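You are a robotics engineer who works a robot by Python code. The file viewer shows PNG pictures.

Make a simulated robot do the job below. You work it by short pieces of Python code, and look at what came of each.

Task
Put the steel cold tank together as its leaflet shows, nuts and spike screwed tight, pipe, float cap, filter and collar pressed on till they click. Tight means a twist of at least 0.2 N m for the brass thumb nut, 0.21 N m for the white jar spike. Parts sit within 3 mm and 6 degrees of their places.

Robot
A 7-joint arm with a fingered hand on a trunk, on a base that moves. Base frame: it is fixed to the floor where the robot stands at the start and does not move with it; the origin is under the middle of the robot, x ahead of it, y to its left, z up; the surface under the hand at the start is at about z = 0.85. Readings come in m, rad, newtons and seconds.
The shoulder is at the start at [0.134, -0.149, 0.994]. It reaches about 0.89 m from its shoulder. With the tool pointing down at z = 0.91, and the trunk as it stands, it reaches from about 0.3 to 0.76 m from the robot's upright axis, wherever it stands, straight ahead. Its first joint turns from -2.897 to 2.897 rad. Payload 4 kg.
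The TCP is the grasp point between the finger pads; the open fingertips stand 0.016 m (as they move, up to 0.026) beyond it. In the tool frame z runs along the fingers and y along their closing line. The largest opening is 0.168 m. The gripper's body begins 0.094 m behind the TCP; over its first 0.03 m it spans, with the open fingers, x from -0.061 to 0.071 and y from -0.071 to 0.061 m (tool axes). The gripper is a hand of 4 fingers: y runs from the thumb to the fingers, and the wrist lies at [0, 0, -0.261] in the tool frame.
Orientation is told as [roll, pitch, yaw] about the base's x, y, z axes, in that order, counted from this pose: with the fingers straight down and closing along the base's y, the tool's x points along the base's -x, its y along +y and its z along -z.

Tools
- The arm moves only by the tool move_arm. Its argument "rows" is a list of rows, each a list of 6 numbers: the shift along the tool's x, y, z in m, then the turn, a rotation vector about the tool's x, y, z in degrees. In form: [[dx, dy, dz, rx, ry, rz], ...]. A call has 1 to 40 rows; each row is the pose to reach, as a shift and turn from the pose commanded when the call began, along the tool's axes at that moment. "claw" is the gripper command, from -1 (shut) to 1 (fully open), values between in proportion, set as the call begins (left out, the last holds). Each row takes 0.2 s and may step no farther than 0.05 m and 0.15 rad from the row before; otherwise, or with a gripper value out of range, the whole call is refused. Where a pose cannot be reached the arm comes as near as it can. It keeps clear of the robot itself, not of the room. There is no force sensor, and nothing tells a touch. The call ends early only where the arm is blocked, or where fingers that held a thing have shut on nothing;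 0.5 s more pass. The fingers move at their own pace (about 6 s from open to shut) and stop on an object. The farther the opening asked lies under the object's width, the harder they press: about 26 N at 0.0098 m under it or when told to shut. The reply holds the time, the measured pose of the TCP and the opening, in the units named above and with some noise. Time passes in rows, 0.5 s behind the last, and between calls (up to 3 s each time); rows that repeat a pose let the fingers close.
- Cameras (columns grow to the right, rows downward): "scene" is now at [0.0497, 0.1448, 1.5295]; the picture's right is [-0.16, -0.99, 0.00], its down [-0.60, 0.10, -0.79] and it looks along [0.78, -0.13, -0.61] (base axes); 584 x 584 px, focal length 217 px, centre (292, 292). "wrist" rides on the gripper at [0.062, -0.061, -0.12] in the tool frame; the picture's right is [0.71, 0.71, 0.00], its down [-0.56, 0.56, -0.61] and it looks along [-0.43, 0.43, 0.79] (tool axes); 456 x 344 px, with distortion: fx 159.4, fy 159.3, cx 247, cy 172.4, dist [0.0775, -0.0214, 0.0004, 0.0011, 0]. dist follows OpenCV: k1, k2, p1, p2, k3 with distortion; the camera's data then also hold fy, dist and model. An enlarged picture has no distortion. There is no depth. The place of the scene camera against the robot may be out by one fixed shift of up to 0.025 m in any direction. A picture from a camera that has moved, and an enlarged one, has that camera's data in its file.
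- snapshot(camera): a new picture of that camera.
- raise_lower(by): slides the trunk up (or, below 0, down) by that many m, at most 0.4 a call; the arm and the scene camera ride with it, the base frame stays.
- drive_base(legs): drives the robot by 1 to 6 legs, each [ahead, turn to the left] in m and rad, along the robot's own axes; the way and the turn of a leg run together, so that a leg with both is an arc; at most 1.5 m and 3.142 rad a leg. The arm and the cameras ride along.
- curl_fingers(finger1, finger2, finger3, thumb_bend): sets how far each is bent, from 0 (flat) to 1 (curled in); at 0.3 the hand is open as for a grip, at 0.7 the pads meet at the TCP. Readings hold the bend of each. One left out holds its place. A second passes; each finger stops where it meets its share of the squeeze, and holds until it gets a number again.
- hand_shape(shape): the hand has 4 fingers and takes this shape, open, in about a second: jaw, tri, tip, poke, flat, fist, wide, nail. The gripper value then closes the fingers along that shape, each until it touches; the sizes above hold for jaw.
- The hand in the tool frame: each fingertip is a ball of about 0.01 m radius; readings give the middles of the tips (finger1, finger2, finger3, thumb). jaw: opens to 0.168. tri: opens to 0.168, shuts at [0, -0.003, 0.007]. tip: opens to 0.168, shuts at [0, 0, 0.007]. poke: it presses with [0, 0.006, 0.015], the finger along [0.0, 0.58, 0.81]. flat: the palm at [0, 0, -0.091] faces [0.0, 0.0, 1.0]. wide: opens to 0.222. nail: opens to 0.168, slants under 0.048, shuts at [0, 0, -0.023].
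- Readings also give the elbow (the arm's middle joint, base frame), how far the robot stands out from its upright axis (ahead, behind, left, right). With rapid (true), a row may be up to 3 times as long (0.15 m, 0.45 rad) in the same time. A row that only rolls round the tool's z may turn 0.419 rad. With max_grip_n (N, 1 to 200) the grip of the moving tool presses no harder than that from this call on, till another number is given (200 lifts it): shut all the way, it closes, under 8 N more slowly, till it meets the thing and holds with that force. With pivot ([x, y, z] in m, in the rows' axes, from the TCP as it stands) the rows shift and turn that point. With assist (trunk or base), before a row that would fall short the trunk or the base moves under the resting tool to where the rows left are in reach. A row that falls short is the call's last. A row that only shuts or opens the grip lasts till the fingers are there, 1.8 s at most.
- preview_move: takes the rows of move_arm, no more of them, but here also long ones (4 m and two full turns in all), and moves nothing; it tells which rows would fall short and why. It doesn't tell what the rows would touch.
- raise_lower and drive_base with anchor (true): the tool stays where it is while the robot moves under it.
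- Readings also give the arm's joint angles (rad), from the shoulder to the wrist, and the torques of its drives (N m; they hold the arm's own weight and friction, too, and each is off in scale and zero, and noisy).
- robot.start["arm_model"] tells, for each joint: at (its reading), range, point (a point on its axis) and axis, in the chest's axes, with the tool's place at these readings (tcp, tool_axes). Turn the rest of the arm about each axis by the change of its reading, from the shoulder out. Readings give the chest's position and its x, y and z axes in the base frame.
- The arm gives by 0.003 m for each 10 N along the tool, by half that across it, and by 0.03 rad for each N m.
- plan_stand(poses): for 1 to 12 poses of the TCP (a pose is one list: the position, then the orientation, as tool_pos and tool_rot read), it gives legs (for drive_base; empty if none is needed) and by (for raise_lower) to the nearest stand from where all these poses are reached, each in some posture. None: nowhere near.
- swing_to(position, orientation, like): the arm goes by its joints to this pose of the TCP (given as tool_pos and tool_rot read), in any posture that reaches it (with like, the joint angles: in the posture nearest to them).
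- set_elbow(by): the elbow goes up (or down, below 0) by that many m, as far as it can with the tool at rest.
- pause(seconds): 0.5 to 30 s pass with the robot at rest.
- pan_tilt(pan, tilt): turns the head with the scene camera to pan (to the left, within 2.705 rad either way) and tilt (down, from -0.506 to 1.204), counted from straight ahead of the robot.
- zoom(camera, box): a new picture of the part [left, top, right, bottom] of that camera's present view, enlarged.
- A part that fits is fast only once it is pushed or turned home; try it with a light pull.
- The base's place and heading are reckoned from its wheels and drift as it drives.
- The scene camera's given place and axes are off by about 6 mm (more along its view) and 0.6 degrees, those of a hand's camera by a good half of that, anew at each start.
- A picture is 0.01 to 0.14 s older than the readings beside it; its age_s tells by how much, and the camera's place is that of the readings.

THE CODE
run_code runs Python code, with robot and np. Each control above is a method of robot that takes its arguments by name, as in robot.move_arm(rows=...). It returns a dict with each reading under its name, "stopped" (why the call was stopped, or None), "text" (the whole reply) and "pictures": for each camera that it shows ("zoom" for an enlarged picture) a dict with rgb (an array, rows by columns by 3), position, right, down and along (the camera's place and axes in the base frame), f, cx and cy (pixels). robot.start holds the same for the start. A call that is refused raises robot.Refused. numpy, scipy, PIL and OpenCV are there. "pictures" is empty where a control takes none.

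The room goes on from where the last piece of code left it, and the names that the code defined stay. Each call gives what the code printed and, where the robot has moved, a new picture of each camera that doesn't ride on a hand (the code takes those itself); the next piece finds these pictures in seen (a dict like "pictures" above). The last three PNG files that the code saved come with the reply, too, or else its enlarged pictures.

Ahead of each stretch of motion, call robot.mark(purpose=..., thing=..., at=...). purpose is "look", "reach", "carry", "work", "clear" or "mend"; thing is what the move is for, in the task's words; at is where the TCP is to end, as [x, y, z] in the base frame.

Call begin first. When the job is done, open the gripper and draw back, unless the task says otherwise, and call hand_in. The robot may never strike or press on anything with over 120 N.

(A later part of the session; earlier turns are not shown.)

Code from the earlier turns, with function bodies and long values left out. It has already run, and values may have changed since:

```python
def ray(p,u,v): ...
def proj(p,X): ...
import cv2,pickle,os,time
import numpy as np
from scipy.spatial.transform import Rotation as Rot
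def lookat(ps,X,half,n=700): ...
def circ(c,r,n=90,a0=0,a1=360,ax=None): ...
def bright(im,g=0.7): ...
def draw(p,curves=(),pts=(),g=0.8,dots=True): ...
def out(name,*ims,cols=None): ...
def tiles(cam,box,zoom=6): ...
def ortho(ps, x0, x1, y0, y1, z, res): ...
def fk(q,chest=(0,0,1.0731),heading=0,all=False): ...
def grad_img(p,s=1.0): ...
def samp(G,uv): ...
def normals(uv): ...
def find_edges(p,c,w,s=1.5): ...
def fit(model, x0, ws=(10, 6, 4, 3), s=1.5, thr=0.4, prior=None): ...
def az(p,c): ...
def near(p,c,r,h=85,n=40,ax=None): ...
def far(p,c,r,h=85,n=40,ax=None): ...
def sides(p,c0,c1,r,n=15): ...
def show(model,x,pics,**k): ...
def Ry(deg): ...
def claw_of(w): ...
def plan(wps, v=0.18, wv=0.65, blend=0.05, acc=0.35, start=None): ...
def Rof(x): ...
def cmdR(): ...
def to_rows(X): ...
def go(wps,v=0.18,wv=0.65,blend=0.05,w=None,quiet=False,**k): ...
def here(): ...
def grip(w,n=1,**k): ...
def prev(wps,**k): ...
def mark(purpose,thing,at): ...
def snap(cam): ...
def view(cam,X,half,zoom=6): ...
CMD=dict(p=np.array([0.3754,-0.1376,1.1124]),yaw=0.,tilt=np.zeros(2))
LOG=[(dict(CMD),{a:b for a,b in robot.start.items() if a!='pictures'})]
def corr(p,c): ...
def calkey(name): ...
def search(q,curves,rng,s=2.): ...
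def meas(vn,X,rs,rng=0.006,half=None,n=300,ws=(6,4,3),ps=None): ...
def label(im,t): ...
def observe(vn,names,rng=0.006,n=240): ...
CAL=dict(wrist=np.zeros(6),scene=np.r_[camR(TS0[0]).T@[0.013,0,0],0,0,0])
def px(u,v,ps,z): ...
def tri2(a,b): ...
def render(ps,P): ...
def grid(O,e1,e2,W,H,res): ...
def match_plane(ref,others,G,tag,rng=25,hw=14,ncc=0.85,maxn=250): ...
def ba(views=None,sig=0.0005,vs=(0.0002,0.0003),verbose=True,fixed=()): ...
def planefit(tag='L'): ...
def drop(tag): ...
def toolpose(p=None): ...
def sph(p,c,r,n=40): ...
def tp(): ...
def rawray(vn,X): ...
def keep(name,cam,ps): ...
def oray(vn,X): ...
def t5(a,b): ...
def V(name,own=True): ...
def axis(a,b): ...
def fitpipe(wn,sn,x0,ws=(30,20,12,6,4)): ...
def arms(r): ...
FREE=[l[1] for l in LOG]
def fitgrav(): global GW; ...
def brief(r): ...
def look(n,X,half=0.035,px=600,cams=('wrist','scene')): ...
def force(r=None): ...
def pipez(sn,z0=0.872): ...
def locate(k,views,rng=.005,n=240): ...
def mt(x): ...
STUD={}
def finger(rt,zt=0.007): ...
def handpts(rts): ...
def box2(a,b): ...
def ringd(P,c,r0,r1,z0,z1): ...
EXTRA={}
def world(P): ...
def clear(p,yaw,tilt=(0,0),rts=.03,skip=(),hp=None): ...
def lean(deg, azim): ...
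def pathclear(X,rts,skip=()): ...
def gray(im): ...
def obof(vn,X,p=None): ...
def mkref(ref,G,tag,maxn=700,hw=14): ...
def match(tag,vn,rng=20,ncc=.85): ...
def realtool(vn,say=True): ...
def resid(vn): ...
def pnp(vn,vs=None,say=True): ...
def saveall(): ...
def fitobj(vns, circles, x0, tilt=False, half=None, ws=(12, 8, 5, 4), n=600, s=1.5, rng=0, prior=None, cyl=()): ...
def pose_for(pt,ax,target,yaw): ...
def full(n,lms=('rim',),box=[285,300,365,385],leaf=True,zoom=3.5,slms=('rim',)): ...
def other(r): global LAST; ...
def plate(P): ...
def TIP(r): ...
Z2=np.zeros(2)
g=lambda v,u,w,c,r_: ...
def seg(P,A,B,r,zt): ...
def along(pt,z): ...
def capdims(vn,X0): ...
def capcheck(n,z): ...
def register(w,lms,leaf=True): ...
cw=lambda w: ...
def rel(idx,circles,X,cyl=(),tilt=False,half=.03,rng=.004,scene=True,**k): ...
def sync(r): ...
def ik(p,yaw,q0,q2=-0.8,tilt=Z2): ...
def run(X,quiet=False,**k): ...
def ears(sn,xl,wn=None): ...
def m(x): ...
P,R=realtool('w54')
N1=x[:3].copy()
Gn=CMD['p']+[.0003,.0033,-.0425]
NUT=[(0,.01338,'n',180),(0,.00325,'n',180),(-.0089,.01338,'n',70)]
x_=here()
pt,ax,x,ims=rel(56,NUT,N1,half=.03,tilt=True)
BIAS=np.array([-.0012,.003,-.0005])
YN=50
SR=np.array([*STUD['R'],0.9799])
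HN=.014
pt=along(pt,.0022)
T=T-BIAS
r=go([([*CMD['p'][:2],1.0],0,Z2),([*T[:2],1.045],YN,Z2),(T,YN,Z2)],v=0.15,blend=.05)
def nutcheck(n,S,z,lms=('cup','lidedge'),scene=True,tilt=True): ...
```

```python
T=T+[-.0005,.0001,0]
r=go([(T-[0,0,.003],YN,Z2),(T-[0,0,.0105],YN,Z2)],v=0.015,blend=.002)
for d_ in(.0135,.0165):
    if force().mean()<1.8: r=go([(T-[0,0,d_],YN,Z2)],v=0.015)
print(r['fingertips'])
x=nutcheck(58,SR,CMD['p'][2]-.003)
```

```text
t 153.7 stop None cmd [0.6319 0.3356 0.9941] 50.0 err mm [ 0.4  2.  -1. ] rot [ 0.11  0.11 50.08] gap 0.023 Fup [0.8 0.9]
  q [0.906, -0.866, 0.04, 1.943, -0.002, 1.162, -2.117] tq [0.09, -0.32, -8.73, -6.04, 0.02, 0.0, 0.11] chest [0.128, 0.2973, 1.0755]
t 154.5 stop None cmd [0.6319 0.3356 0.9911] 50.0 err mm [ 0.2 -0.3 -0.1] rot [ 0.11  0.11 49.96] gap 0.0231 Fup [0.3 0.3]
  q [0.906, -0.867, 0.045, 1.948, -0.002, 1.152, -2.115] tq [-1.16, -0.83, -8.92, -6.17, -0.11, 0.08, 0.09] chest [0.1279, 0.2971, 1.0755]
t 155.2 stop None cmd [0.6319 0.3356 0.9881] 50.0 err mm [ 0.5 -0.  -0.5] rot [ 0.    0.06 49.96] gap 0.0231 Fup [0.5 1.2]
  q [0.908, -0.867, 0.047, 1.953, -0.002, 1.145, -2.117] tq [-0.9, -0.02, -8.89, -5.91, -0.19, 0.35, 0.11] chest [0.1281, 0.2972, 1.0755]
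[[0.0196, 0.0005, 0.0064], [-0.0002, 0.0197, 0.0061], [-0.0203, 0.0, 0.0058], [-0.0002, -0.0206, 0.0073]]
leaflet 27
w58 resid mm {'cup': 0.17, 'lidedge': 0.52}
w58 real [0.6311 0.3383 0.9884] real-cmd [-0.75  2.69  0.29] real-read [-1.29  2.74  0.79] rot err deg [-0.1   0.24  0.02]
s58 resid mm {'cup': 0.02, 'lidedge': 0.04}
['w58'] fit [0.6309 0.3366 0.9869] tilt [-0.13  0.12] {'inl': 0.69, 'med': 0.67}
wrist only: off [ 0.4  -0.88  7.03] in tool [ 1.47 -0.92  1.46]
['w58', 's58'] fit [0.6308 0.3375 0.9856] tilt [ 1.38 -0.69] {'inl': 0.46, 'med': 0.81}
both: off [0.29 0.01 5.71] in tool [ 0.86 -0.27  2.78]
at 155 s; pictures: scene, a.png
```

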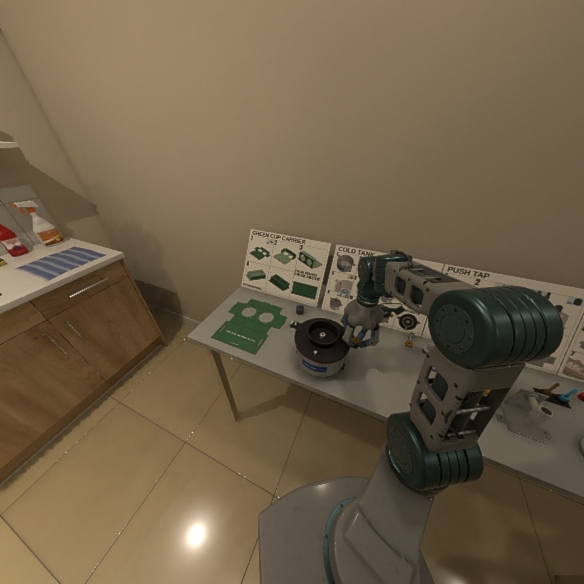

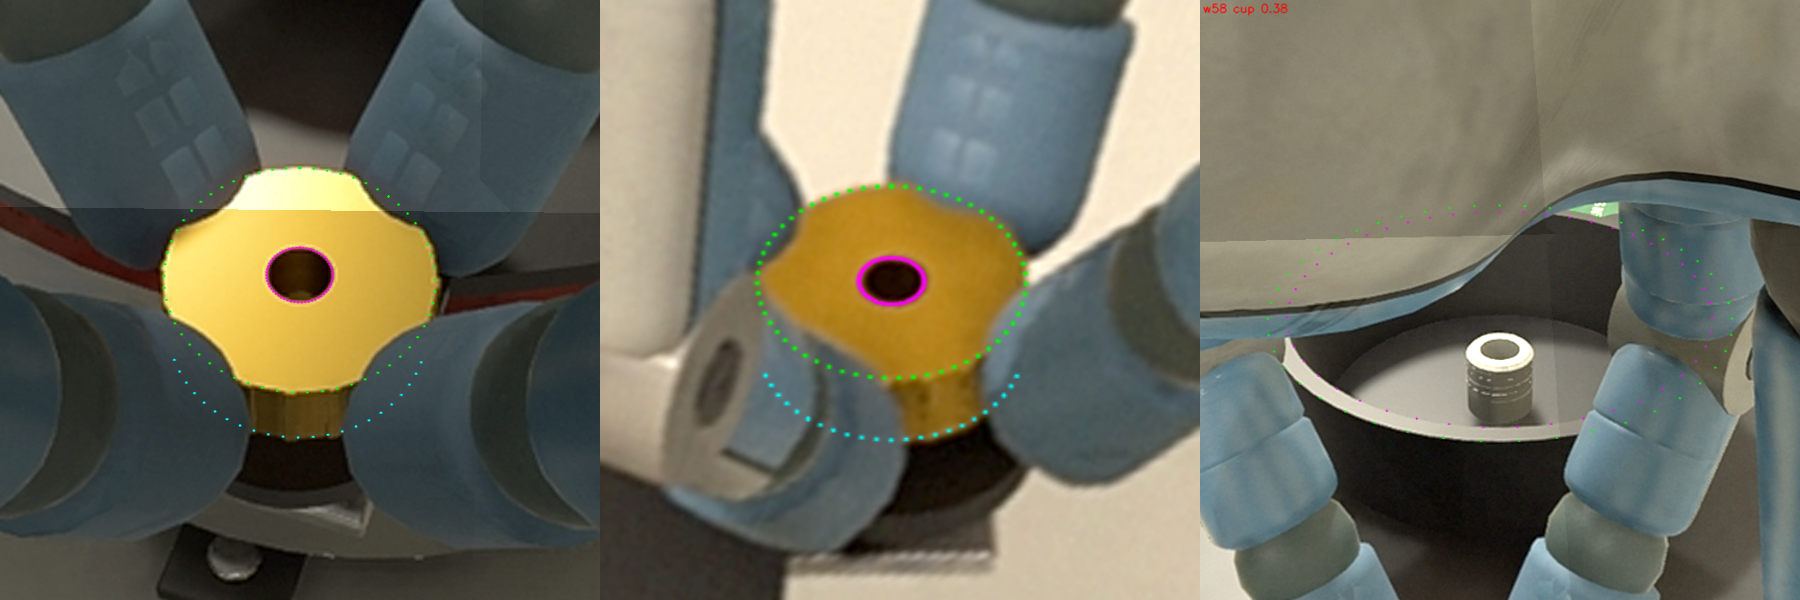

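```python
r=go([(T-[0.0002,0.0003,.0195],YN,Z2)],v=0.015); print(r['fingertips'])
x=nutcheck(59,SR,CMD['p'][2]-.002)
```

```text
t 155.9 stop None cmd [0.6317 0.3353 0.9851] 50.0 err mm [0.3 0.9 2.9] rot [ 0.    0.06 49.96] gap 0.0231 Fup [6.3 5.3]
  q [0.908, -0.869, 0.045, 1.957, 0.0, 1.14, -2.119] tq [-0.38, -0.34, -6.97, -4.79, 0.06, 0.11, 0.08] chest [0.1278, 0.2972, 1.0756]
[[0.0196, 0.0005, 0.0064], [-0.0002, 0.0197, 0.0061], [-0.0203, 0.0, 0.0058], [0.0001, -0.0202, 0.0056]]
leaflet 26
w59 resid mm {'cup': 0.19, 'lidedge': 0.61}
w59 real [0.6311 0.3383 0.9878] real-cmd [-0.6   2.97  2.7 ] real-read [-0.94  2.12 -0.2 ] rot err deg [-0.06  0.05  0.04]
s59 resid mm {'cup': 0.01, 'lidedge': 0.06}
['w59'] fit [0.6308 0.3367 0.9869] tilt [0.07 0.06] {'inl': 0.64, 'med': 0.59}
wrist only: off [ 0.36 -0.81  6.95] in tool [ 1.4  -0.87  0.95]
['w59', 's59'] fit [0.6307 0.3375 0.9856] tilt [ 1.8  -0.57] {'inl': 0.46, 'med': 0.75}
both: off [0.28 0.01 5.74] in tool [ 0.82 -0.27  2.16]
at 156 s; pictures: scene, a.png
```

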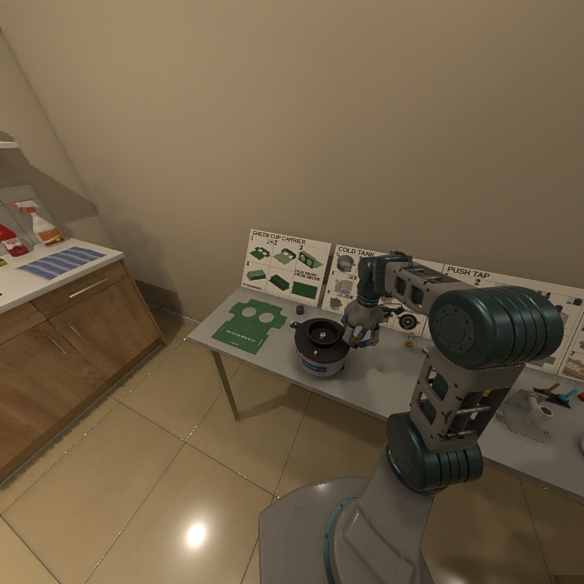

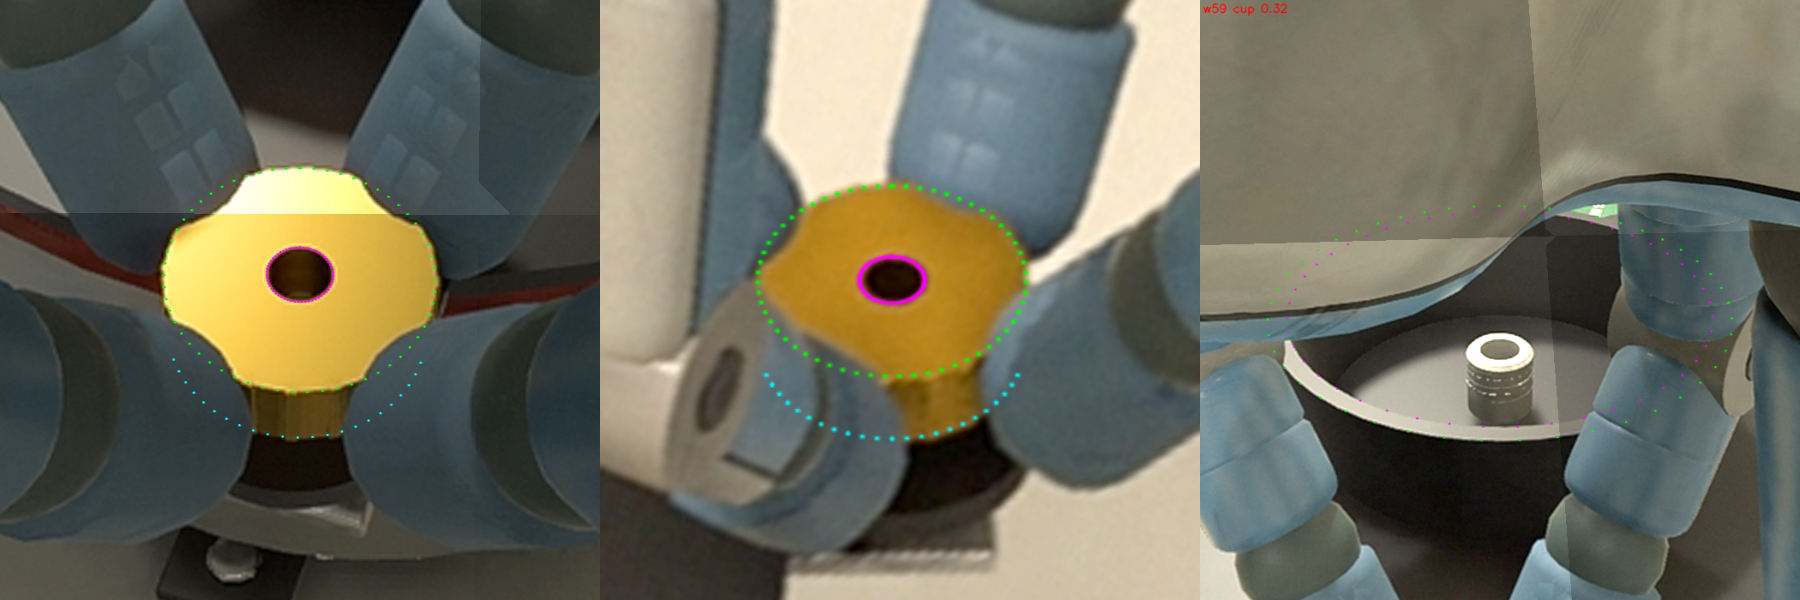

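```python
mark('work','brass thumb nut',CMD['p'])
print(min(clear(SR+[0,0,.005],y,rts=.021,skip=('studR','lid')) for y in range(-240,60,5)))
Tn=CMD['p'].copy()
r=go([(Tn+[0,0,0.0003],YN-180,Z2)],v=.1,wv=1.2,claw=-1,max_grip_n=12); print(r['fingertips'])
x=nutcheck(60,SR,0.9845)
```

```text
(6.6, 'wall', 'dist0')
t 159.4 stop None cmd [0.6317 0.3353 0.9854] -130.0 err mm [ 0.6 -0.6  1.1] rot [   0.17    0.11 -130.18] gap 0.0221 Fup [6.  9.2]
  q [0.567, -0.382, -0.08, 2.096, 0.003, 1.121, 0.876] tq [0.01, 0.01, -5.66, -3.69, 0.1, 0.64, 0.13] chest [0.1275, 0.2962, 1.0742]
[[0.0196, 0.0005, 0.0064], [-0.0002, 0.0197, 0.0061], [-0.0203, 0.0, 0.0058], [-0.0004, -0.0197, 0.0057]]
leaflet 14
w60 resid mm {'cup': 0.07, 'lidedge': 0.11}
w60 real [0.63   0.3367 0.9866] real-cmd [-1.68  1.39  1.21] real-read [-2.33  2.04  0.11] rot err deg [ 0.07 -0.3  -0.13]
s60 resid mm {'cup': 0.01, 'lidedge': 0.05}
['w60'] fit [0.6306 0.3381 0.9858] tilt [-0.77 -0.4 ] {'inl': 0.62, 'med': 0.34}
wrist only: off [0.12 0.6  5.86] in tool [ 1.42 -0.41  0.86]
['w60', 's60'] fit [0.6307 0.3374 0.9848] tilt [-0.77  0.42] {'inl': 0.47, 'med': 0.57}
both: off [ 0.2  -0.05  4.94] in tool [0.97 0.06 1.77]
at 159 s; pictures: scene, a.png
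```

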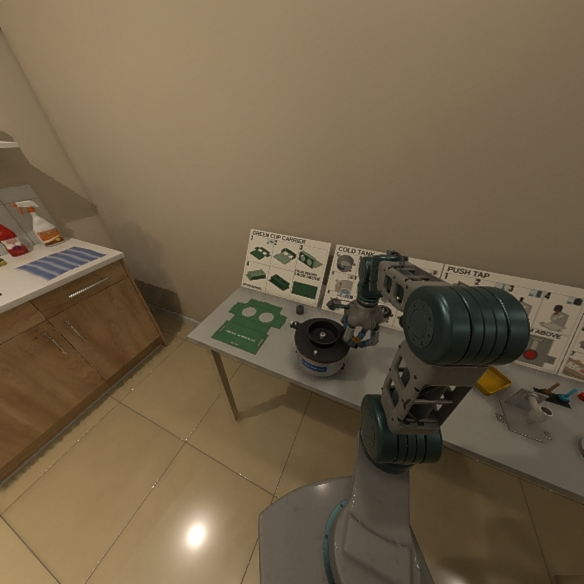

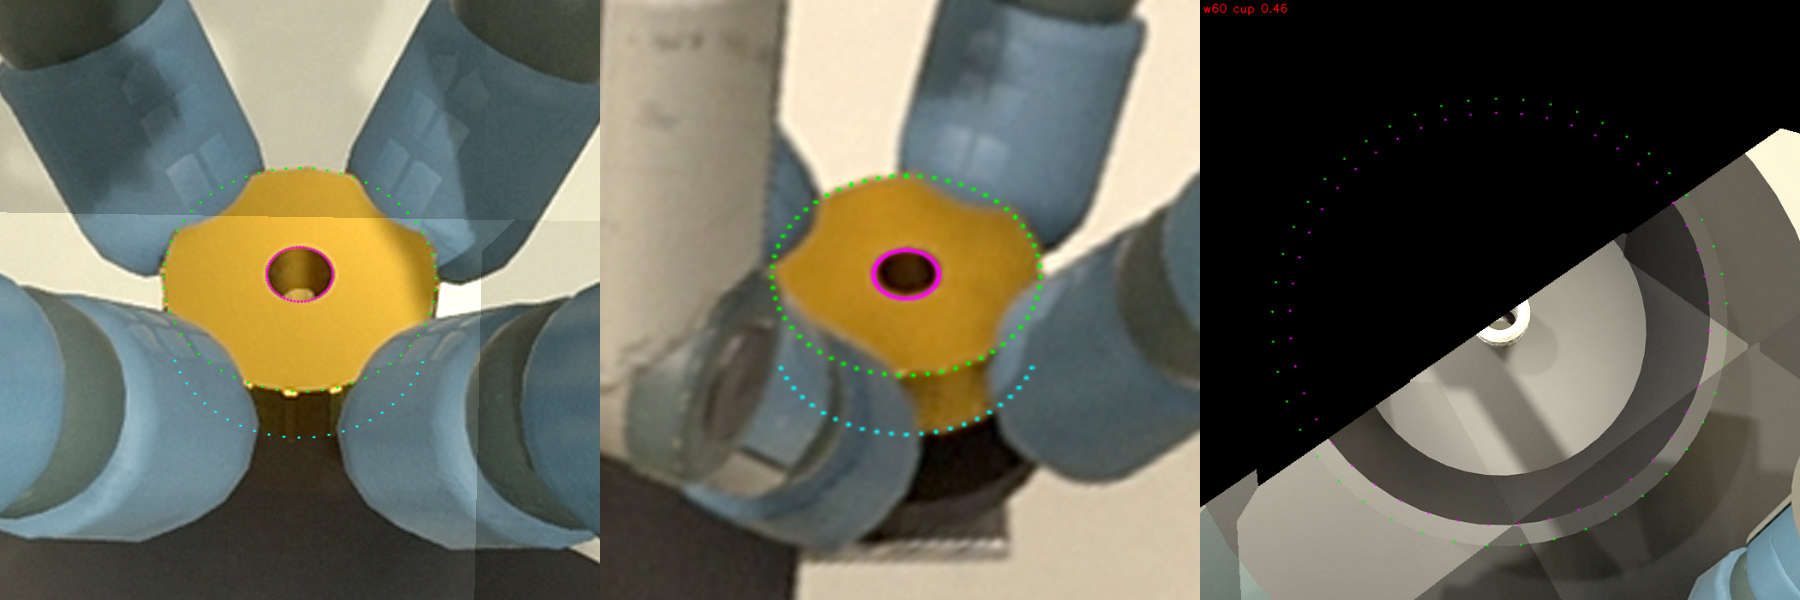

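```python
mark('work','brass thumb nut',CMD['p'])
p=CMD['p'].copy(); p[2]=0.9856
prev([(p,-255,Z2)],v=.1,wv=1.2)
r=go([(p,-245,Z2)],v=.1,wv=1.2); print(force(), r['joints allow a turn about the tool\'s z of'] if 'joints allow a turn about the tool\'s z of' in r else list(r.keys()))
x=nutcheck(61,SR,0.9842)
```

```text
every row is in reach
fingertips at the last pose, as now bent (base frame): [[0.637, 0.316, 0.98], [0.612, 0.33, 0.98], [0.626, 0.355, 0.98], [0.65, 0.34, 0.98]]
t 161.9 stop None cmd [0.6317 0.3353 0.9856] -245.0 err mm [ 1.1 -0.6  0.5] rot [ -0.11  -0.11 114.65] gap 0.0226 Fup [5.1 6.4]
  q [0.26, 0.106, -0.099, 2.119, -0.005, 1.122, 2.714] tq [-1.4, -0.82, -5.7, -4.46, -0.26, 0.25, 0.13] chest [0.1274, 0.296, 1.074]
[5.1 6.4] [0.349, -6.109]
leaflet 0
w61 resid mm {'cup': 0.14, 'lidedge': 0.15}
w61 real [0.6306 0.3379 0.9868] real-cmd [-1.1   2.54  1.15] real-read [-2.24  3.18  0.65] rot err deg [ 0.14 -0.13 -0.28]
s61 resid mm {'cup': 0.05, 'lidedge': 0.1}
['w61'] fit [0.6317 0.3367 0.986 ] tilt [-0.55 -0.05] {'inl': 0.64, 'med': 0.52}
wrist only: off [ 1.25 -0.84  6.15] in tool [ 1.6  -0.53  0.71]
['w61', 's61'] fit [0.6307 0.337  0.9846] tilt [ 0.25 -0.92] {'inl': 0.48, 'med': 0.55}
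both: off [ 0.27 -0.5   4.68] in tool [0.88 0.22 2.18]
at 162 s; pictures: scene, a.png
```

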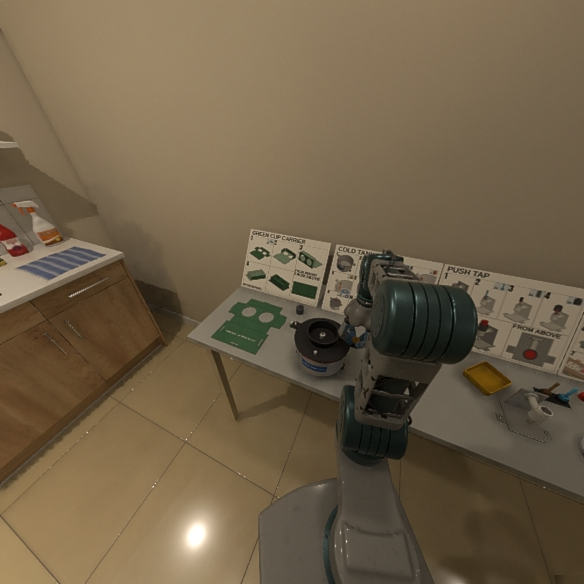

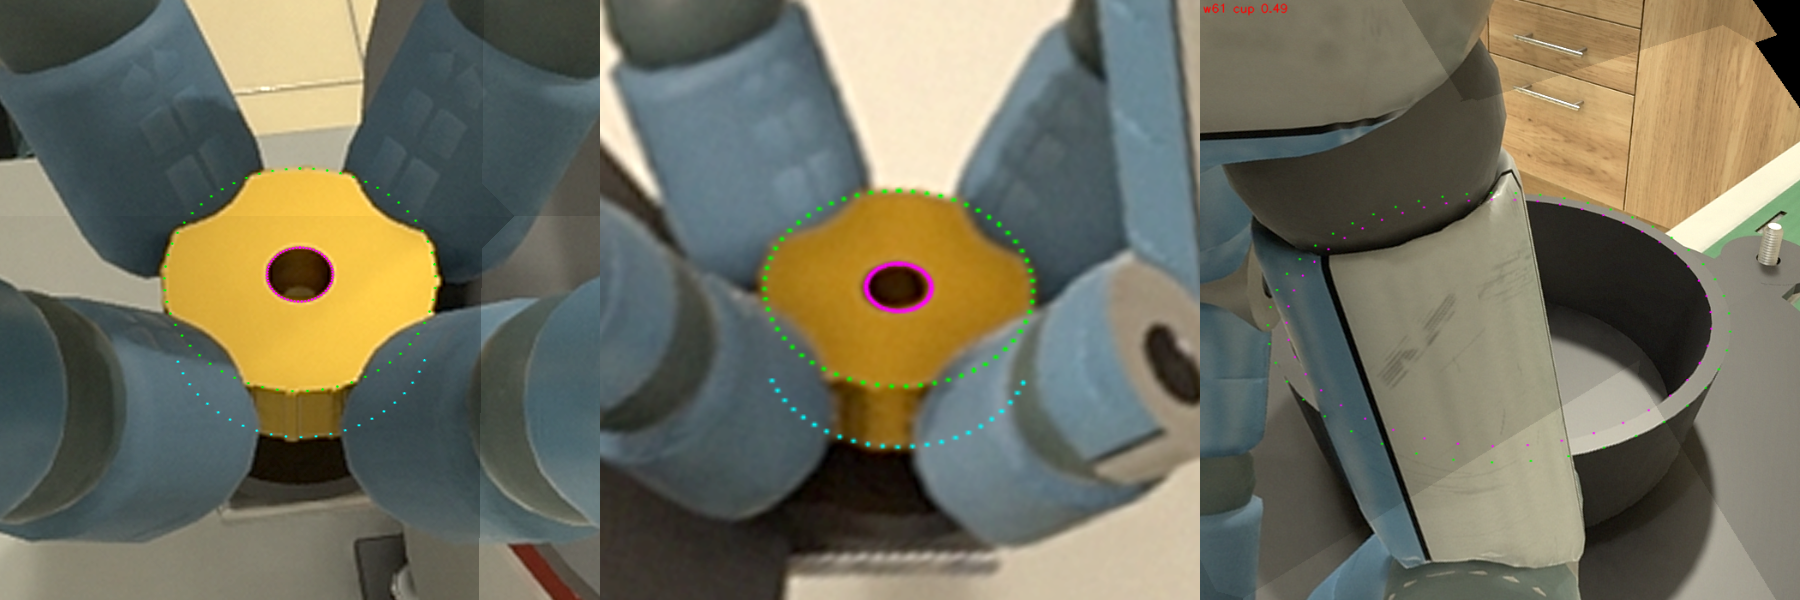

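```python
def rollback(p,yaw,w=0.034,wv=1.8):
    # let go (rising to p), then roll back in the same call
    X0=np.r_[p,np.radians(CMD['yaw']),CMD['tilt']]
    st=dict(p=np.array(p),yaw=CMD['yaw'],tilt=CMD['tilt'])
    X=np.vstack([here(),X0,plan([(p,yaw,CMD['tilt'])],v=.1,wv=wv,start=st)]) if np.linalg.norm(p-CMD['p'])>1e-5 else np.vstack([here(),plan([(p,yaw,CMD['tilt'])],v=.1,wv=wv,start=st)])
    r=run(X,claw=cw(w)); print('  tips',r['fingertips']); return r
def stroke(yaw,n=12,wv=1.2,close=True):
    X=plan([(CMD['p'],yaw,CMD['tilt'])],v=.1,wv=wv)
    if close: X=np.vstack([here(),X])
    r=run(X,claw=-1,max_grip_n=n); print('  tips',r['fingertips']); return r
print(clear([0.6306,0.3375,0.986],0,rts=0.027,skip=('studR',)),[clear([0.6306,0.3375,0.986],y,rts=0.027,skip=('studR','lid')) for y in (0,15,30,45)],list(EXTRA))
p=np.array([0.6317,0.3353,0.9868])
mark('work','brass thumb nut',p)
r=rollback(p,80)
x=nutcheck(62,SR,0.9845)
```

```text
(1.9, 'lid', 'dist1') [(3.8, 'cup', 'dist1'), (6.2, 'cup', 'dist1'), (7.6, 'wall', 'dist1'), (8.4, 'wall', 'dist2')] ['tap', 'plate', 'brown', 'teal', 'tray', 'nut1', 'nut2', 'lid', 'leaf', 'cup']
Traceback (most recent call last):
  File "code116", line 14, in <module>
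    r=rollback(p,80)
  File "code116", line 6, in rollback
    r=run(X,claw=cw(w)); print('  tips',r['fingertips']); return r
  File "code98", line 10, in run
    if 'every row is in reach' not in txt: raise RuntimeError('not moved: '+txt)
                                           ^^^^^^^^^^^^^^^^^^^^^^^^^^^^^^^^^^^^^
RuntimeError: not moved: would fall short: row 12, 13, 14, 15, 16 (row 12: joint 5, 7 at its end (1 is at the shoulder); short by 0.001 m and 1.169 rad; another posture of the arm reaches the last pose; with assist the robot looks for a place from which the rows are in reach)
fingertips at the last pose, as now bent (base frame): [[0.628, 0.316, 0.981], [0.612, 0.339, 0.981], [0.635, 0.355, 0.981], [0.65, 0.332, 0.981]]
at 162 s; pictures: scene
```

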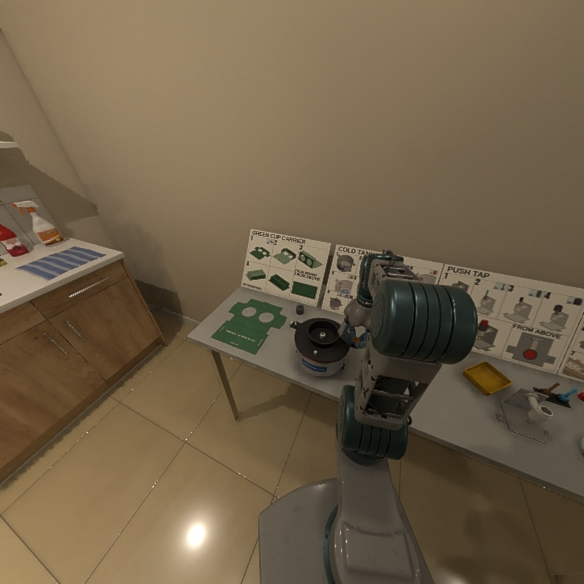

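```python
def to_rows(X):
    R=cmdR(); rows=[]; last=np.zeros(3)
    for x in X:
        rv=Rot.from_matrix(R.T@Rof(x)).as_rotvec(); a=np.linalg.norm(rv)
        if a>1e-9:
            c=[rv*(1+k*2*np.pi/a) for k in(-1,0,1)]; rv=min(c,key=lambda v:np.linalg.norm(v-last))
        last=rv; rows.append([round(float(b),7) for b in np.r_[R.T@(x[:3]-CMD['p']),np.degrees(rv)]])
    return rows
prev([(p,80,Z2)],v=.1,wv=1.8)
r=rollback(p,80)
x=nutcheck(62,SR,0.9845)
```

```text
every row is in reach
fingertips at the last pose, as now bent (base frame): [[0.628, 0.316, 0.981], [0.612, 0.339, 0.981], [0.635, 0.355, 0.981], [0.65, 0.332, 0.981]]
t 167.1 stop None cmd [0.6317 0.3353 0.9868] 80.0 err mm [ 1.  -0.9  0. ] rot [ 0.23  0.   80.1 ] gap 0.035 Fup [ 0.8 -0.7]
  q [0.958, -0.934, 0.072, 1.925, -0.003, 1.147, -2.625] tq [-0.22, -0.14, -9.1, -6.44, 0.17, 0.02, 0.08] chest [0.1276, 0.2962, 1.0743]
  tips [[0.026, 0.0006, 0.0061], [-0.0004, 0.0265, 0.0057], [-0.0264, -0.0005, 0.0047], [-0.0005, -0.0265, 0.0077]]
leaflet 0
w62 resid mm {'cup': 0.73, 'lidedge': 0.79}
w62 real [0.6323 0.3343 0.989 ] real-cmd [ 0.64 -1.04  2.16] real-read [-0.36 -0.14  2.16] rot err deg [-0.08  0.15  0.17]
s62 resid mm {'cup': 0.02, 'lidedge': 0.06}
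['w62'] fit [0.6328 0.3327 0.9876] tilt [-0.13  0.05] {'inl': 0.79, 'med': 0.43}
wrist only: off [ 2.37 -4.79  7.72] in tool [ 1.45 -0.76  1.34]
['w62', 's62'] fit [0.6324 0.3332 0.9867] tilt [ 0.53 -0.36] {'inl': 0.42, 'med': 0.67}
both: off [ 1.97 -4.27  6.77] in tool [ 1.   -0.28  2.29]
at 167 s; pictures: scene, a.png
```

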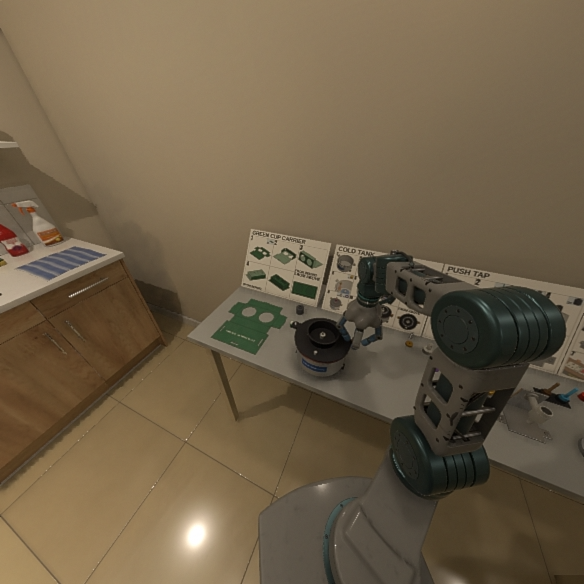

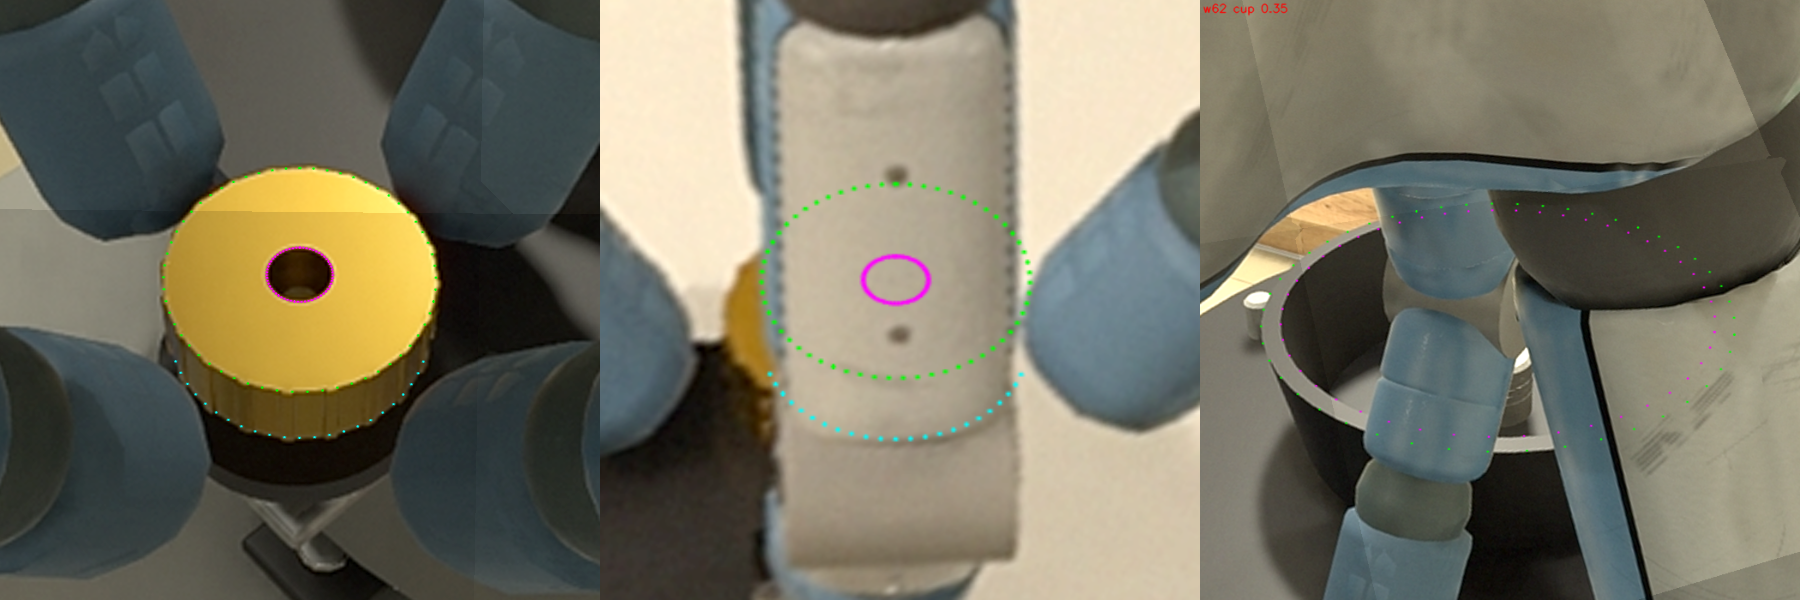

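```python
mark('work','brass thumb nut',CMD['p'])
r=stroke(-245)
x=nutcheck(63,SR,0.9835)
def bore(n,x): return bright(lookat(V('w%d'%n),x[:3],.006,500)['rgb'])
```

```text
t 174.3 stop None cmd [0.6317 0.3353 0.9868] -245.0 err mm [-0.4  0.5 -1.3] rot [ -0.11  -0.06 114.99] gap 0.0242 Fup [-2.5 -2.1]
  q [0.274, 0.082, -0.106, 2.126, -0.002, 1.117, 2.716] tq [-0.02, 0.0, -7.76, -6.78, 0.08, 0.66, 0.13] chest [0.128, 0.2963, 1.0744]
  tips [[0.0203, -0.0003, 0.0059], [0.0005, 0.0199, 0.0056], [-0.0203, -0.0001, 0.0058], [0.0006, -0.0197, 0.0065]]
leaflet 0
w63 resid mm {'cup': 0.81, 'lidedge': 1.01}
w63 real [0.6294 0.34   0.9858] real-cmd [-2.32  4.7  -1.05] real-read [-1.92  4.2   0.25] rot err deg [-0.01 -0.18 -0.02]
s63 resid mm {'cup': 0.04, 'lidedge': 0.08}
['w63'] fit [0.6305 0.3389 0.9842] tilt [-0.04 -0.18] {'inl': 0.66, 'med': 0.46}
wrist only: off [0.04 1.43 4.28] in tool [ 1.44 -0.56  1.58]
['w63', 's63'] fit [0.6305 0.3389 0.9842] tilt [-0.34 -0.7 ] {'inl': 0.43, 'med': 0.7}
both: off [0.06 1.4  4.32] in tool [ 1.48 -0.57  1.54]
at 174 s; pictures: scene, a.png
```

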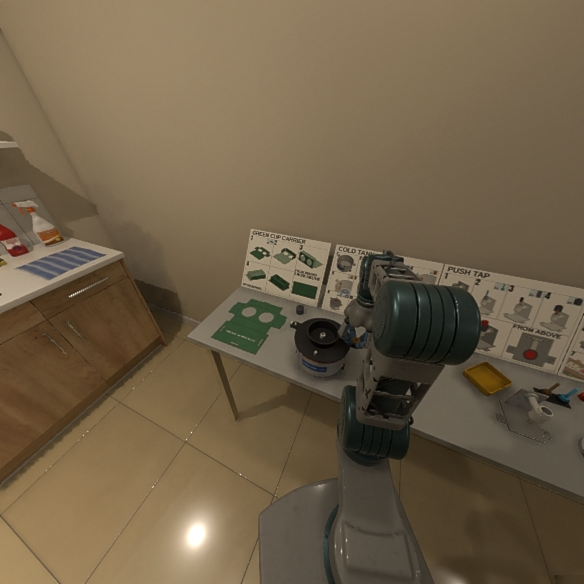

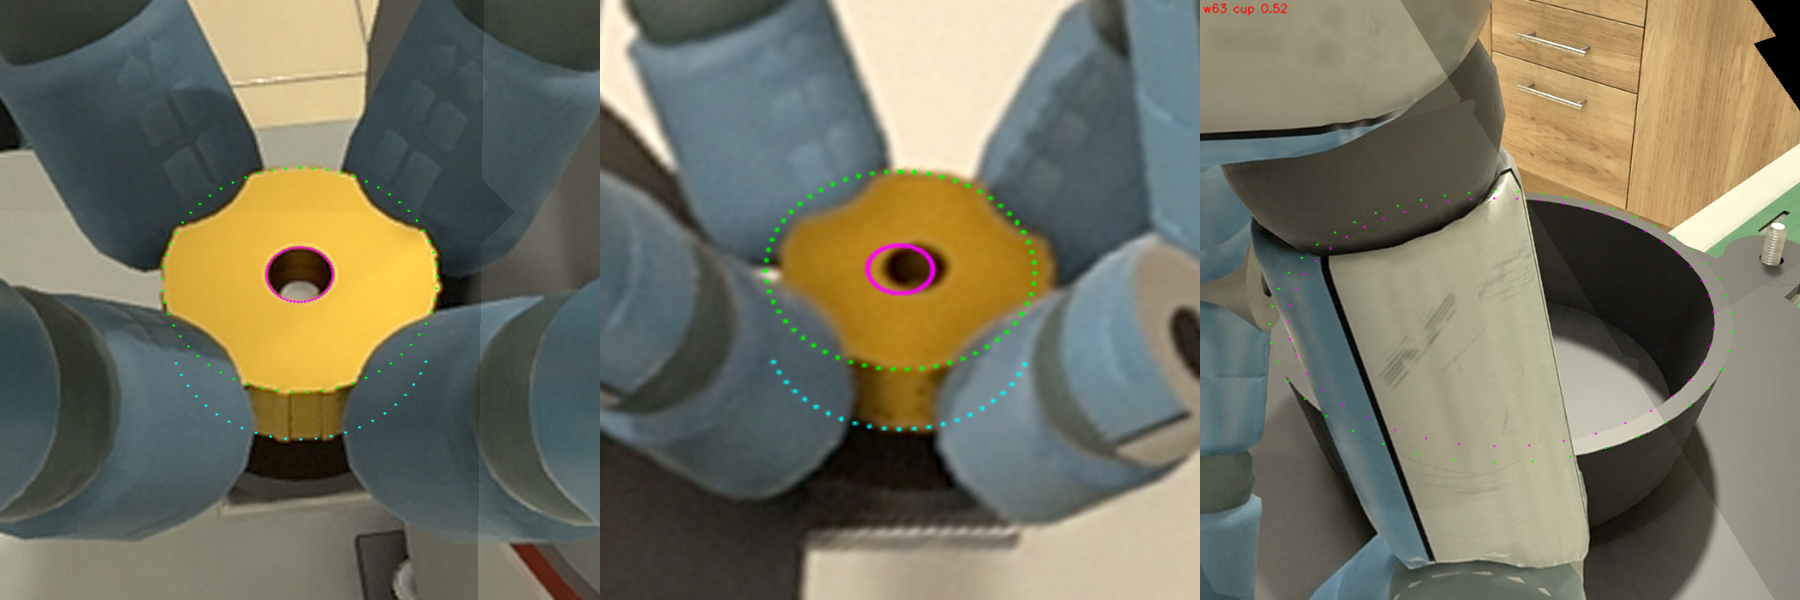

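```python
def nutz(n,S,z):
    q=lookat(V('s%d'%n),[S[0],S[1],z],.025,400)
    m=lambda x:[(q,circ([S[0],x[0],x[1]],.00325,40)),(q,circ([S[0],x[0],x[1]],.01338,60))]
    o=search(q,[c for _,c in m([S[1],z])],30); oo,d=ray(q,*(proj(q,np.array([S[0],S[1],z]))[0]+o)); X=oo+d*(S[0]-oo[0])/d[0]
    x,i=fit(m,X[1:],ws=(5,4,3)); print('s',n,'y off',round((x[0]-S[1])*1e3,2),'top above stud',round((x[1]-S[2])*1e3,2),i); return show(m,x,[q])[0]
ims=[]
for n in (60,61,63): ims.append(nutz(n,SR,0.9840))
b=[]
for n in (60,61,63):
    x,_=fitobj(['w%d'%n],NUT,[SR[0],SR[1],.985],tilt=False,half=.03,rng=.004)
    q=lookat(V('w%d'%n),x[:3],.005,400)
    b.append(draw(q,[far(q,x[:3]-[0,0,d],.003,60,12) for d in (.002,.003,.004,.005)]))
out('a.png',*ims,*b,cols=3)
out('b.png',bright(lookat(V('w63'),np.r_[STUD['L'],.974],.02,600)['rgb']),bright(lookat(V('s63'),np.r_[STUD['L'],.974],.02,600)['rgb']))
```

```text
s 60 y off -0.39 top above stud 5.26 {'inl': 0.35, 'med': 0.68}
s 61 y off 0.1 top above stud 4.99 {'inl': 0.34, 'med': 0.77}
s 63 y off 0.06 top above stud 4.17 {'inl': 0.37, 'med': 0.7}
['w60'] fit [0.6306 0.3379 0.9854] tilt [] {'inl': 0.6, 'med': 0.35}
['w61'] fit [0.6315 0.3367 0.9858] tilt [] {'inl': 0.68, 'med': 0.54}
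['w63'] fit [0.6305 0.3389 0.9842] tilt [] {'inl': 0.66, 'med': 0.47}
at 174 s; pictures: a.png, b.png
```

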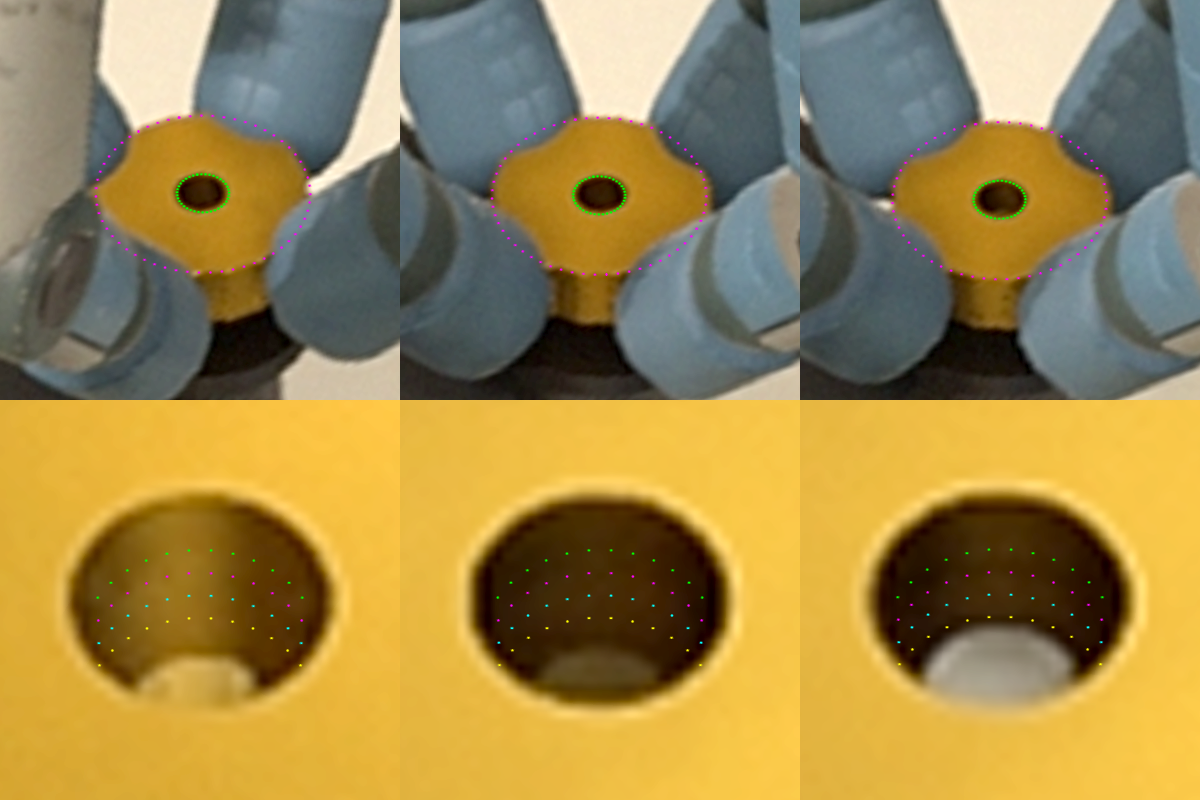

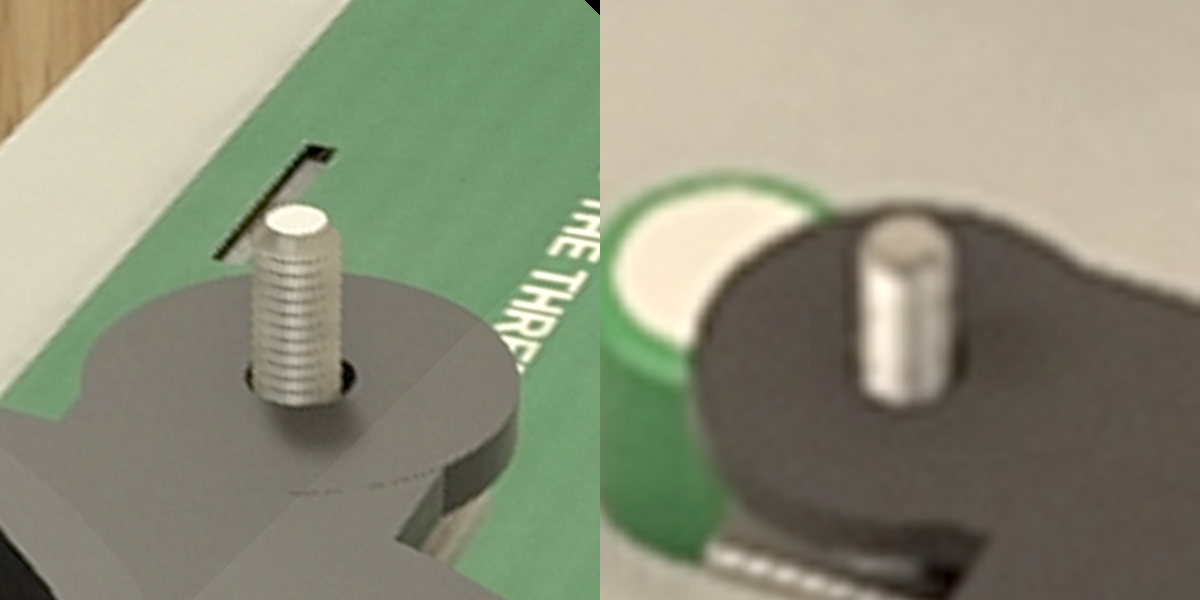

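```python
def scn(n,box=[285,300,375,385]):
    s='s%d'%n; keep(s,'scene',tiles('scene',box)); CAL[('view',s)]=CAL[('view','s6')]
    ims=observe(s,('cup','lidedge'),.001,n=700); print('unregistered:',end=' '); resid(s); pnp(s); return ims
def boreim(n,S,z):
    pt,ax,x,ims=rel(n,NUT,[S[0],S[1],z],scene=False)
    q=lookat(V('w%d'%n),x[:3],.005,400)
    return cv2.resize(ims[0],(400,400)),draw(q,[far(q,x[:3]-[0,0,d],.0021,60,12) for d in (.001,.002,.003,.004,.005)])
p=np.array([0.6317,0.3353,0.9864])
mark('work','brass thumb nut',p)
r=rollback(p,80)
r=stroke(-245,n=8,wv=1.5)
scn(64); out('a.png',nutz(64,SR,0.9833),*boreim(64,SR,.9833))
```

```text
t 179.7 stop None cmd [0.6317 0.3353 0.9864] 80.0 err mm [-0.4  0.1  1.1] rot [ 0.17  0.17 79.98] gap 0.0335 Fup [-0.5  0.6]
  q [0.951, -0.925, 0.065, 1.936, 0.0, 1.145, -2.627] tq [-0.18, 0.18, -9.44, -6.09, 0.08, -0.02, 0.18] chest [0.1276, 0.2969, 1.0752]
  tips [[0.027, 0.0001, 0.0075], [0.0005, 0.0259, 0.0062], [-0.0269, 0.0003, 0.0072], [0.0, -0.0263, 0.0078]]
t 185.2 stop None cmd [0.6317 0.3353 0.9864] -245.0 err mm [ 0.   0.7 -0.3] rot [  0.06  -0.11 114.82] gap 0.0224 Fup [1.8 0. ]
  q [0.284, 0.07, -0.101, 2.122, -0.003, 1.122, 2.724] tq [-0.22, -0.29, -6.6, -6.2, 0.34, 0.19, 0.11] chest [0.1278, 0.2962, 1.0742]
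  tips [[0.0203, 0.0001, 0.0069], [-0.0003, 0.02, 0.0056], [-0.0197, 0.0006, 0.0073], [0.0, -0.021, 0.0075]]
unregistered: s64 resid mm {'cup': 0.07, 'lidedge': 0.21}
s64 resid mm {'cup': 0.06, 'lidedge': 0.08}
s 64 y off -0.05 top above stud 3.3 {'inl': 0.44, 'med': 0.75}
['w64'] fit [0.632  0.3377 0.9835] tilt [] {'inl': 0.63, 'med': 0.53}
in tool mm [ 1.2  -1.12  2.4 ] axis deg [-0.02 -0.1 ] world off [ 0.88 -0.04 -2.4 ]
at 185 s; pictures: scene, a.png
```

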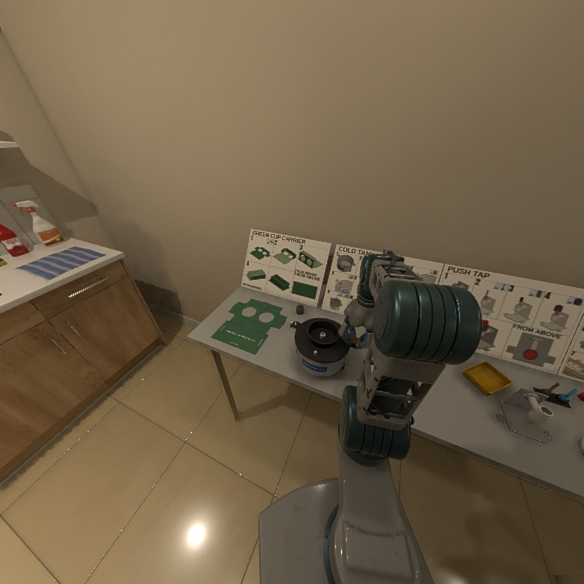

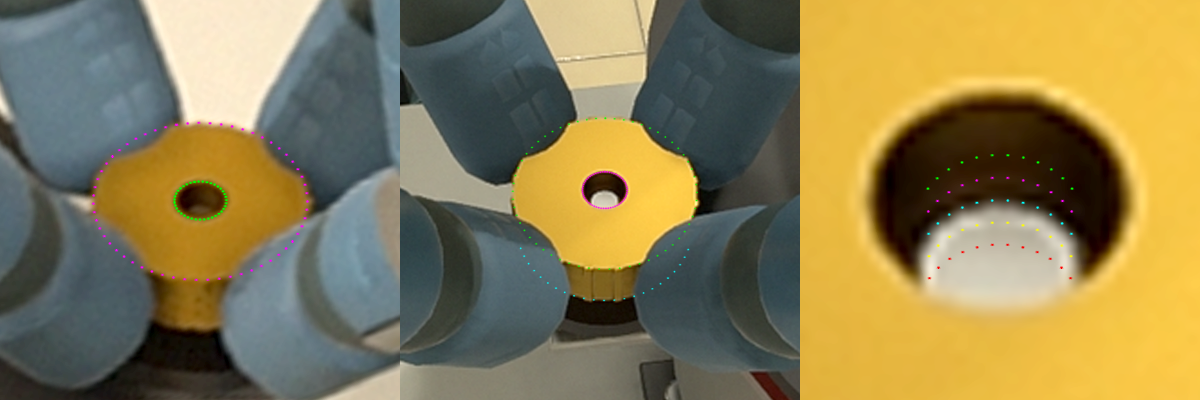

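```python
mark('work','brass thumb nut',p)
r=rollback(p,80)
r=stroke(-245,n=8,wv=1.5)
scn(65); out('a.png',nutz(65,SR,0.9824),*boreim(65,SR,.9824))
```

```text
t 190.1 stop None cmd [0.6317 0.3353 0.9864] 80.0 err mm [0.  1.2 0. ] rot [-0.06 -0.23 80.04] gap 0.0334 Fup [0.2 0.2]
  q [0.956, -0.929, 0.066, 1.934, -0.007, 1.141, -2.625] tq [0.45, -0.23, -9.23, -6.2, 0.14, 0.05, 0.11] chest [0.1279, 0.2965, 1.0743]
  tips [[0.0246, -0.0001, 0.007], [0.0, 0.0264, 0.0065], [-0.0273, -0.0004, 0.0072], [-0.0002, -0.0259, 0.0073]]
t 195.7 stop None cmd [0.6317 0.3353 0.9864] -245.0 err mm [ 1.3  0.8 -0.9] rot [ -0.11  -0.11 114.88] gap 0.0221 Fup [-2.6  1.4]
  q [0.283, 0.07, -0.103, 2.124, -0.003, 1.119, 2.721] tq [0.4, 0.78, -7.83, -5.83, 0.37, 0.57, 0.14] chest [0.1282, 0.2965, 1.0744]
  tips [[0.0208, -0.0003, 0.0061], [0.0005, 0.0212, 0.0061], [-0.0195, 0.0002, 0.0071], [0.0003, -0.0202, 0.0067]]
unregistered: s65 resid mm {'cup': 0.2, 'lidedge': 0.3}
s65 resid mm {'cup': 0.04, 'lidedge': 0.08}
s 65 y off 0.04 top above stud 2.32 {'inl': 0.41, 'med': 0.66}
['w65'] fit [0.6315 0.3372 0.9833] tilt [] {'inl': 0.61, 'med': 0.36}
in tool mm [ 1.43 -0.47  2.63] axis deg [-0.05 -0.16] world off [ 0.39 -0.52 -2.63]
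at 196 s; pictures: scene, a.png
```

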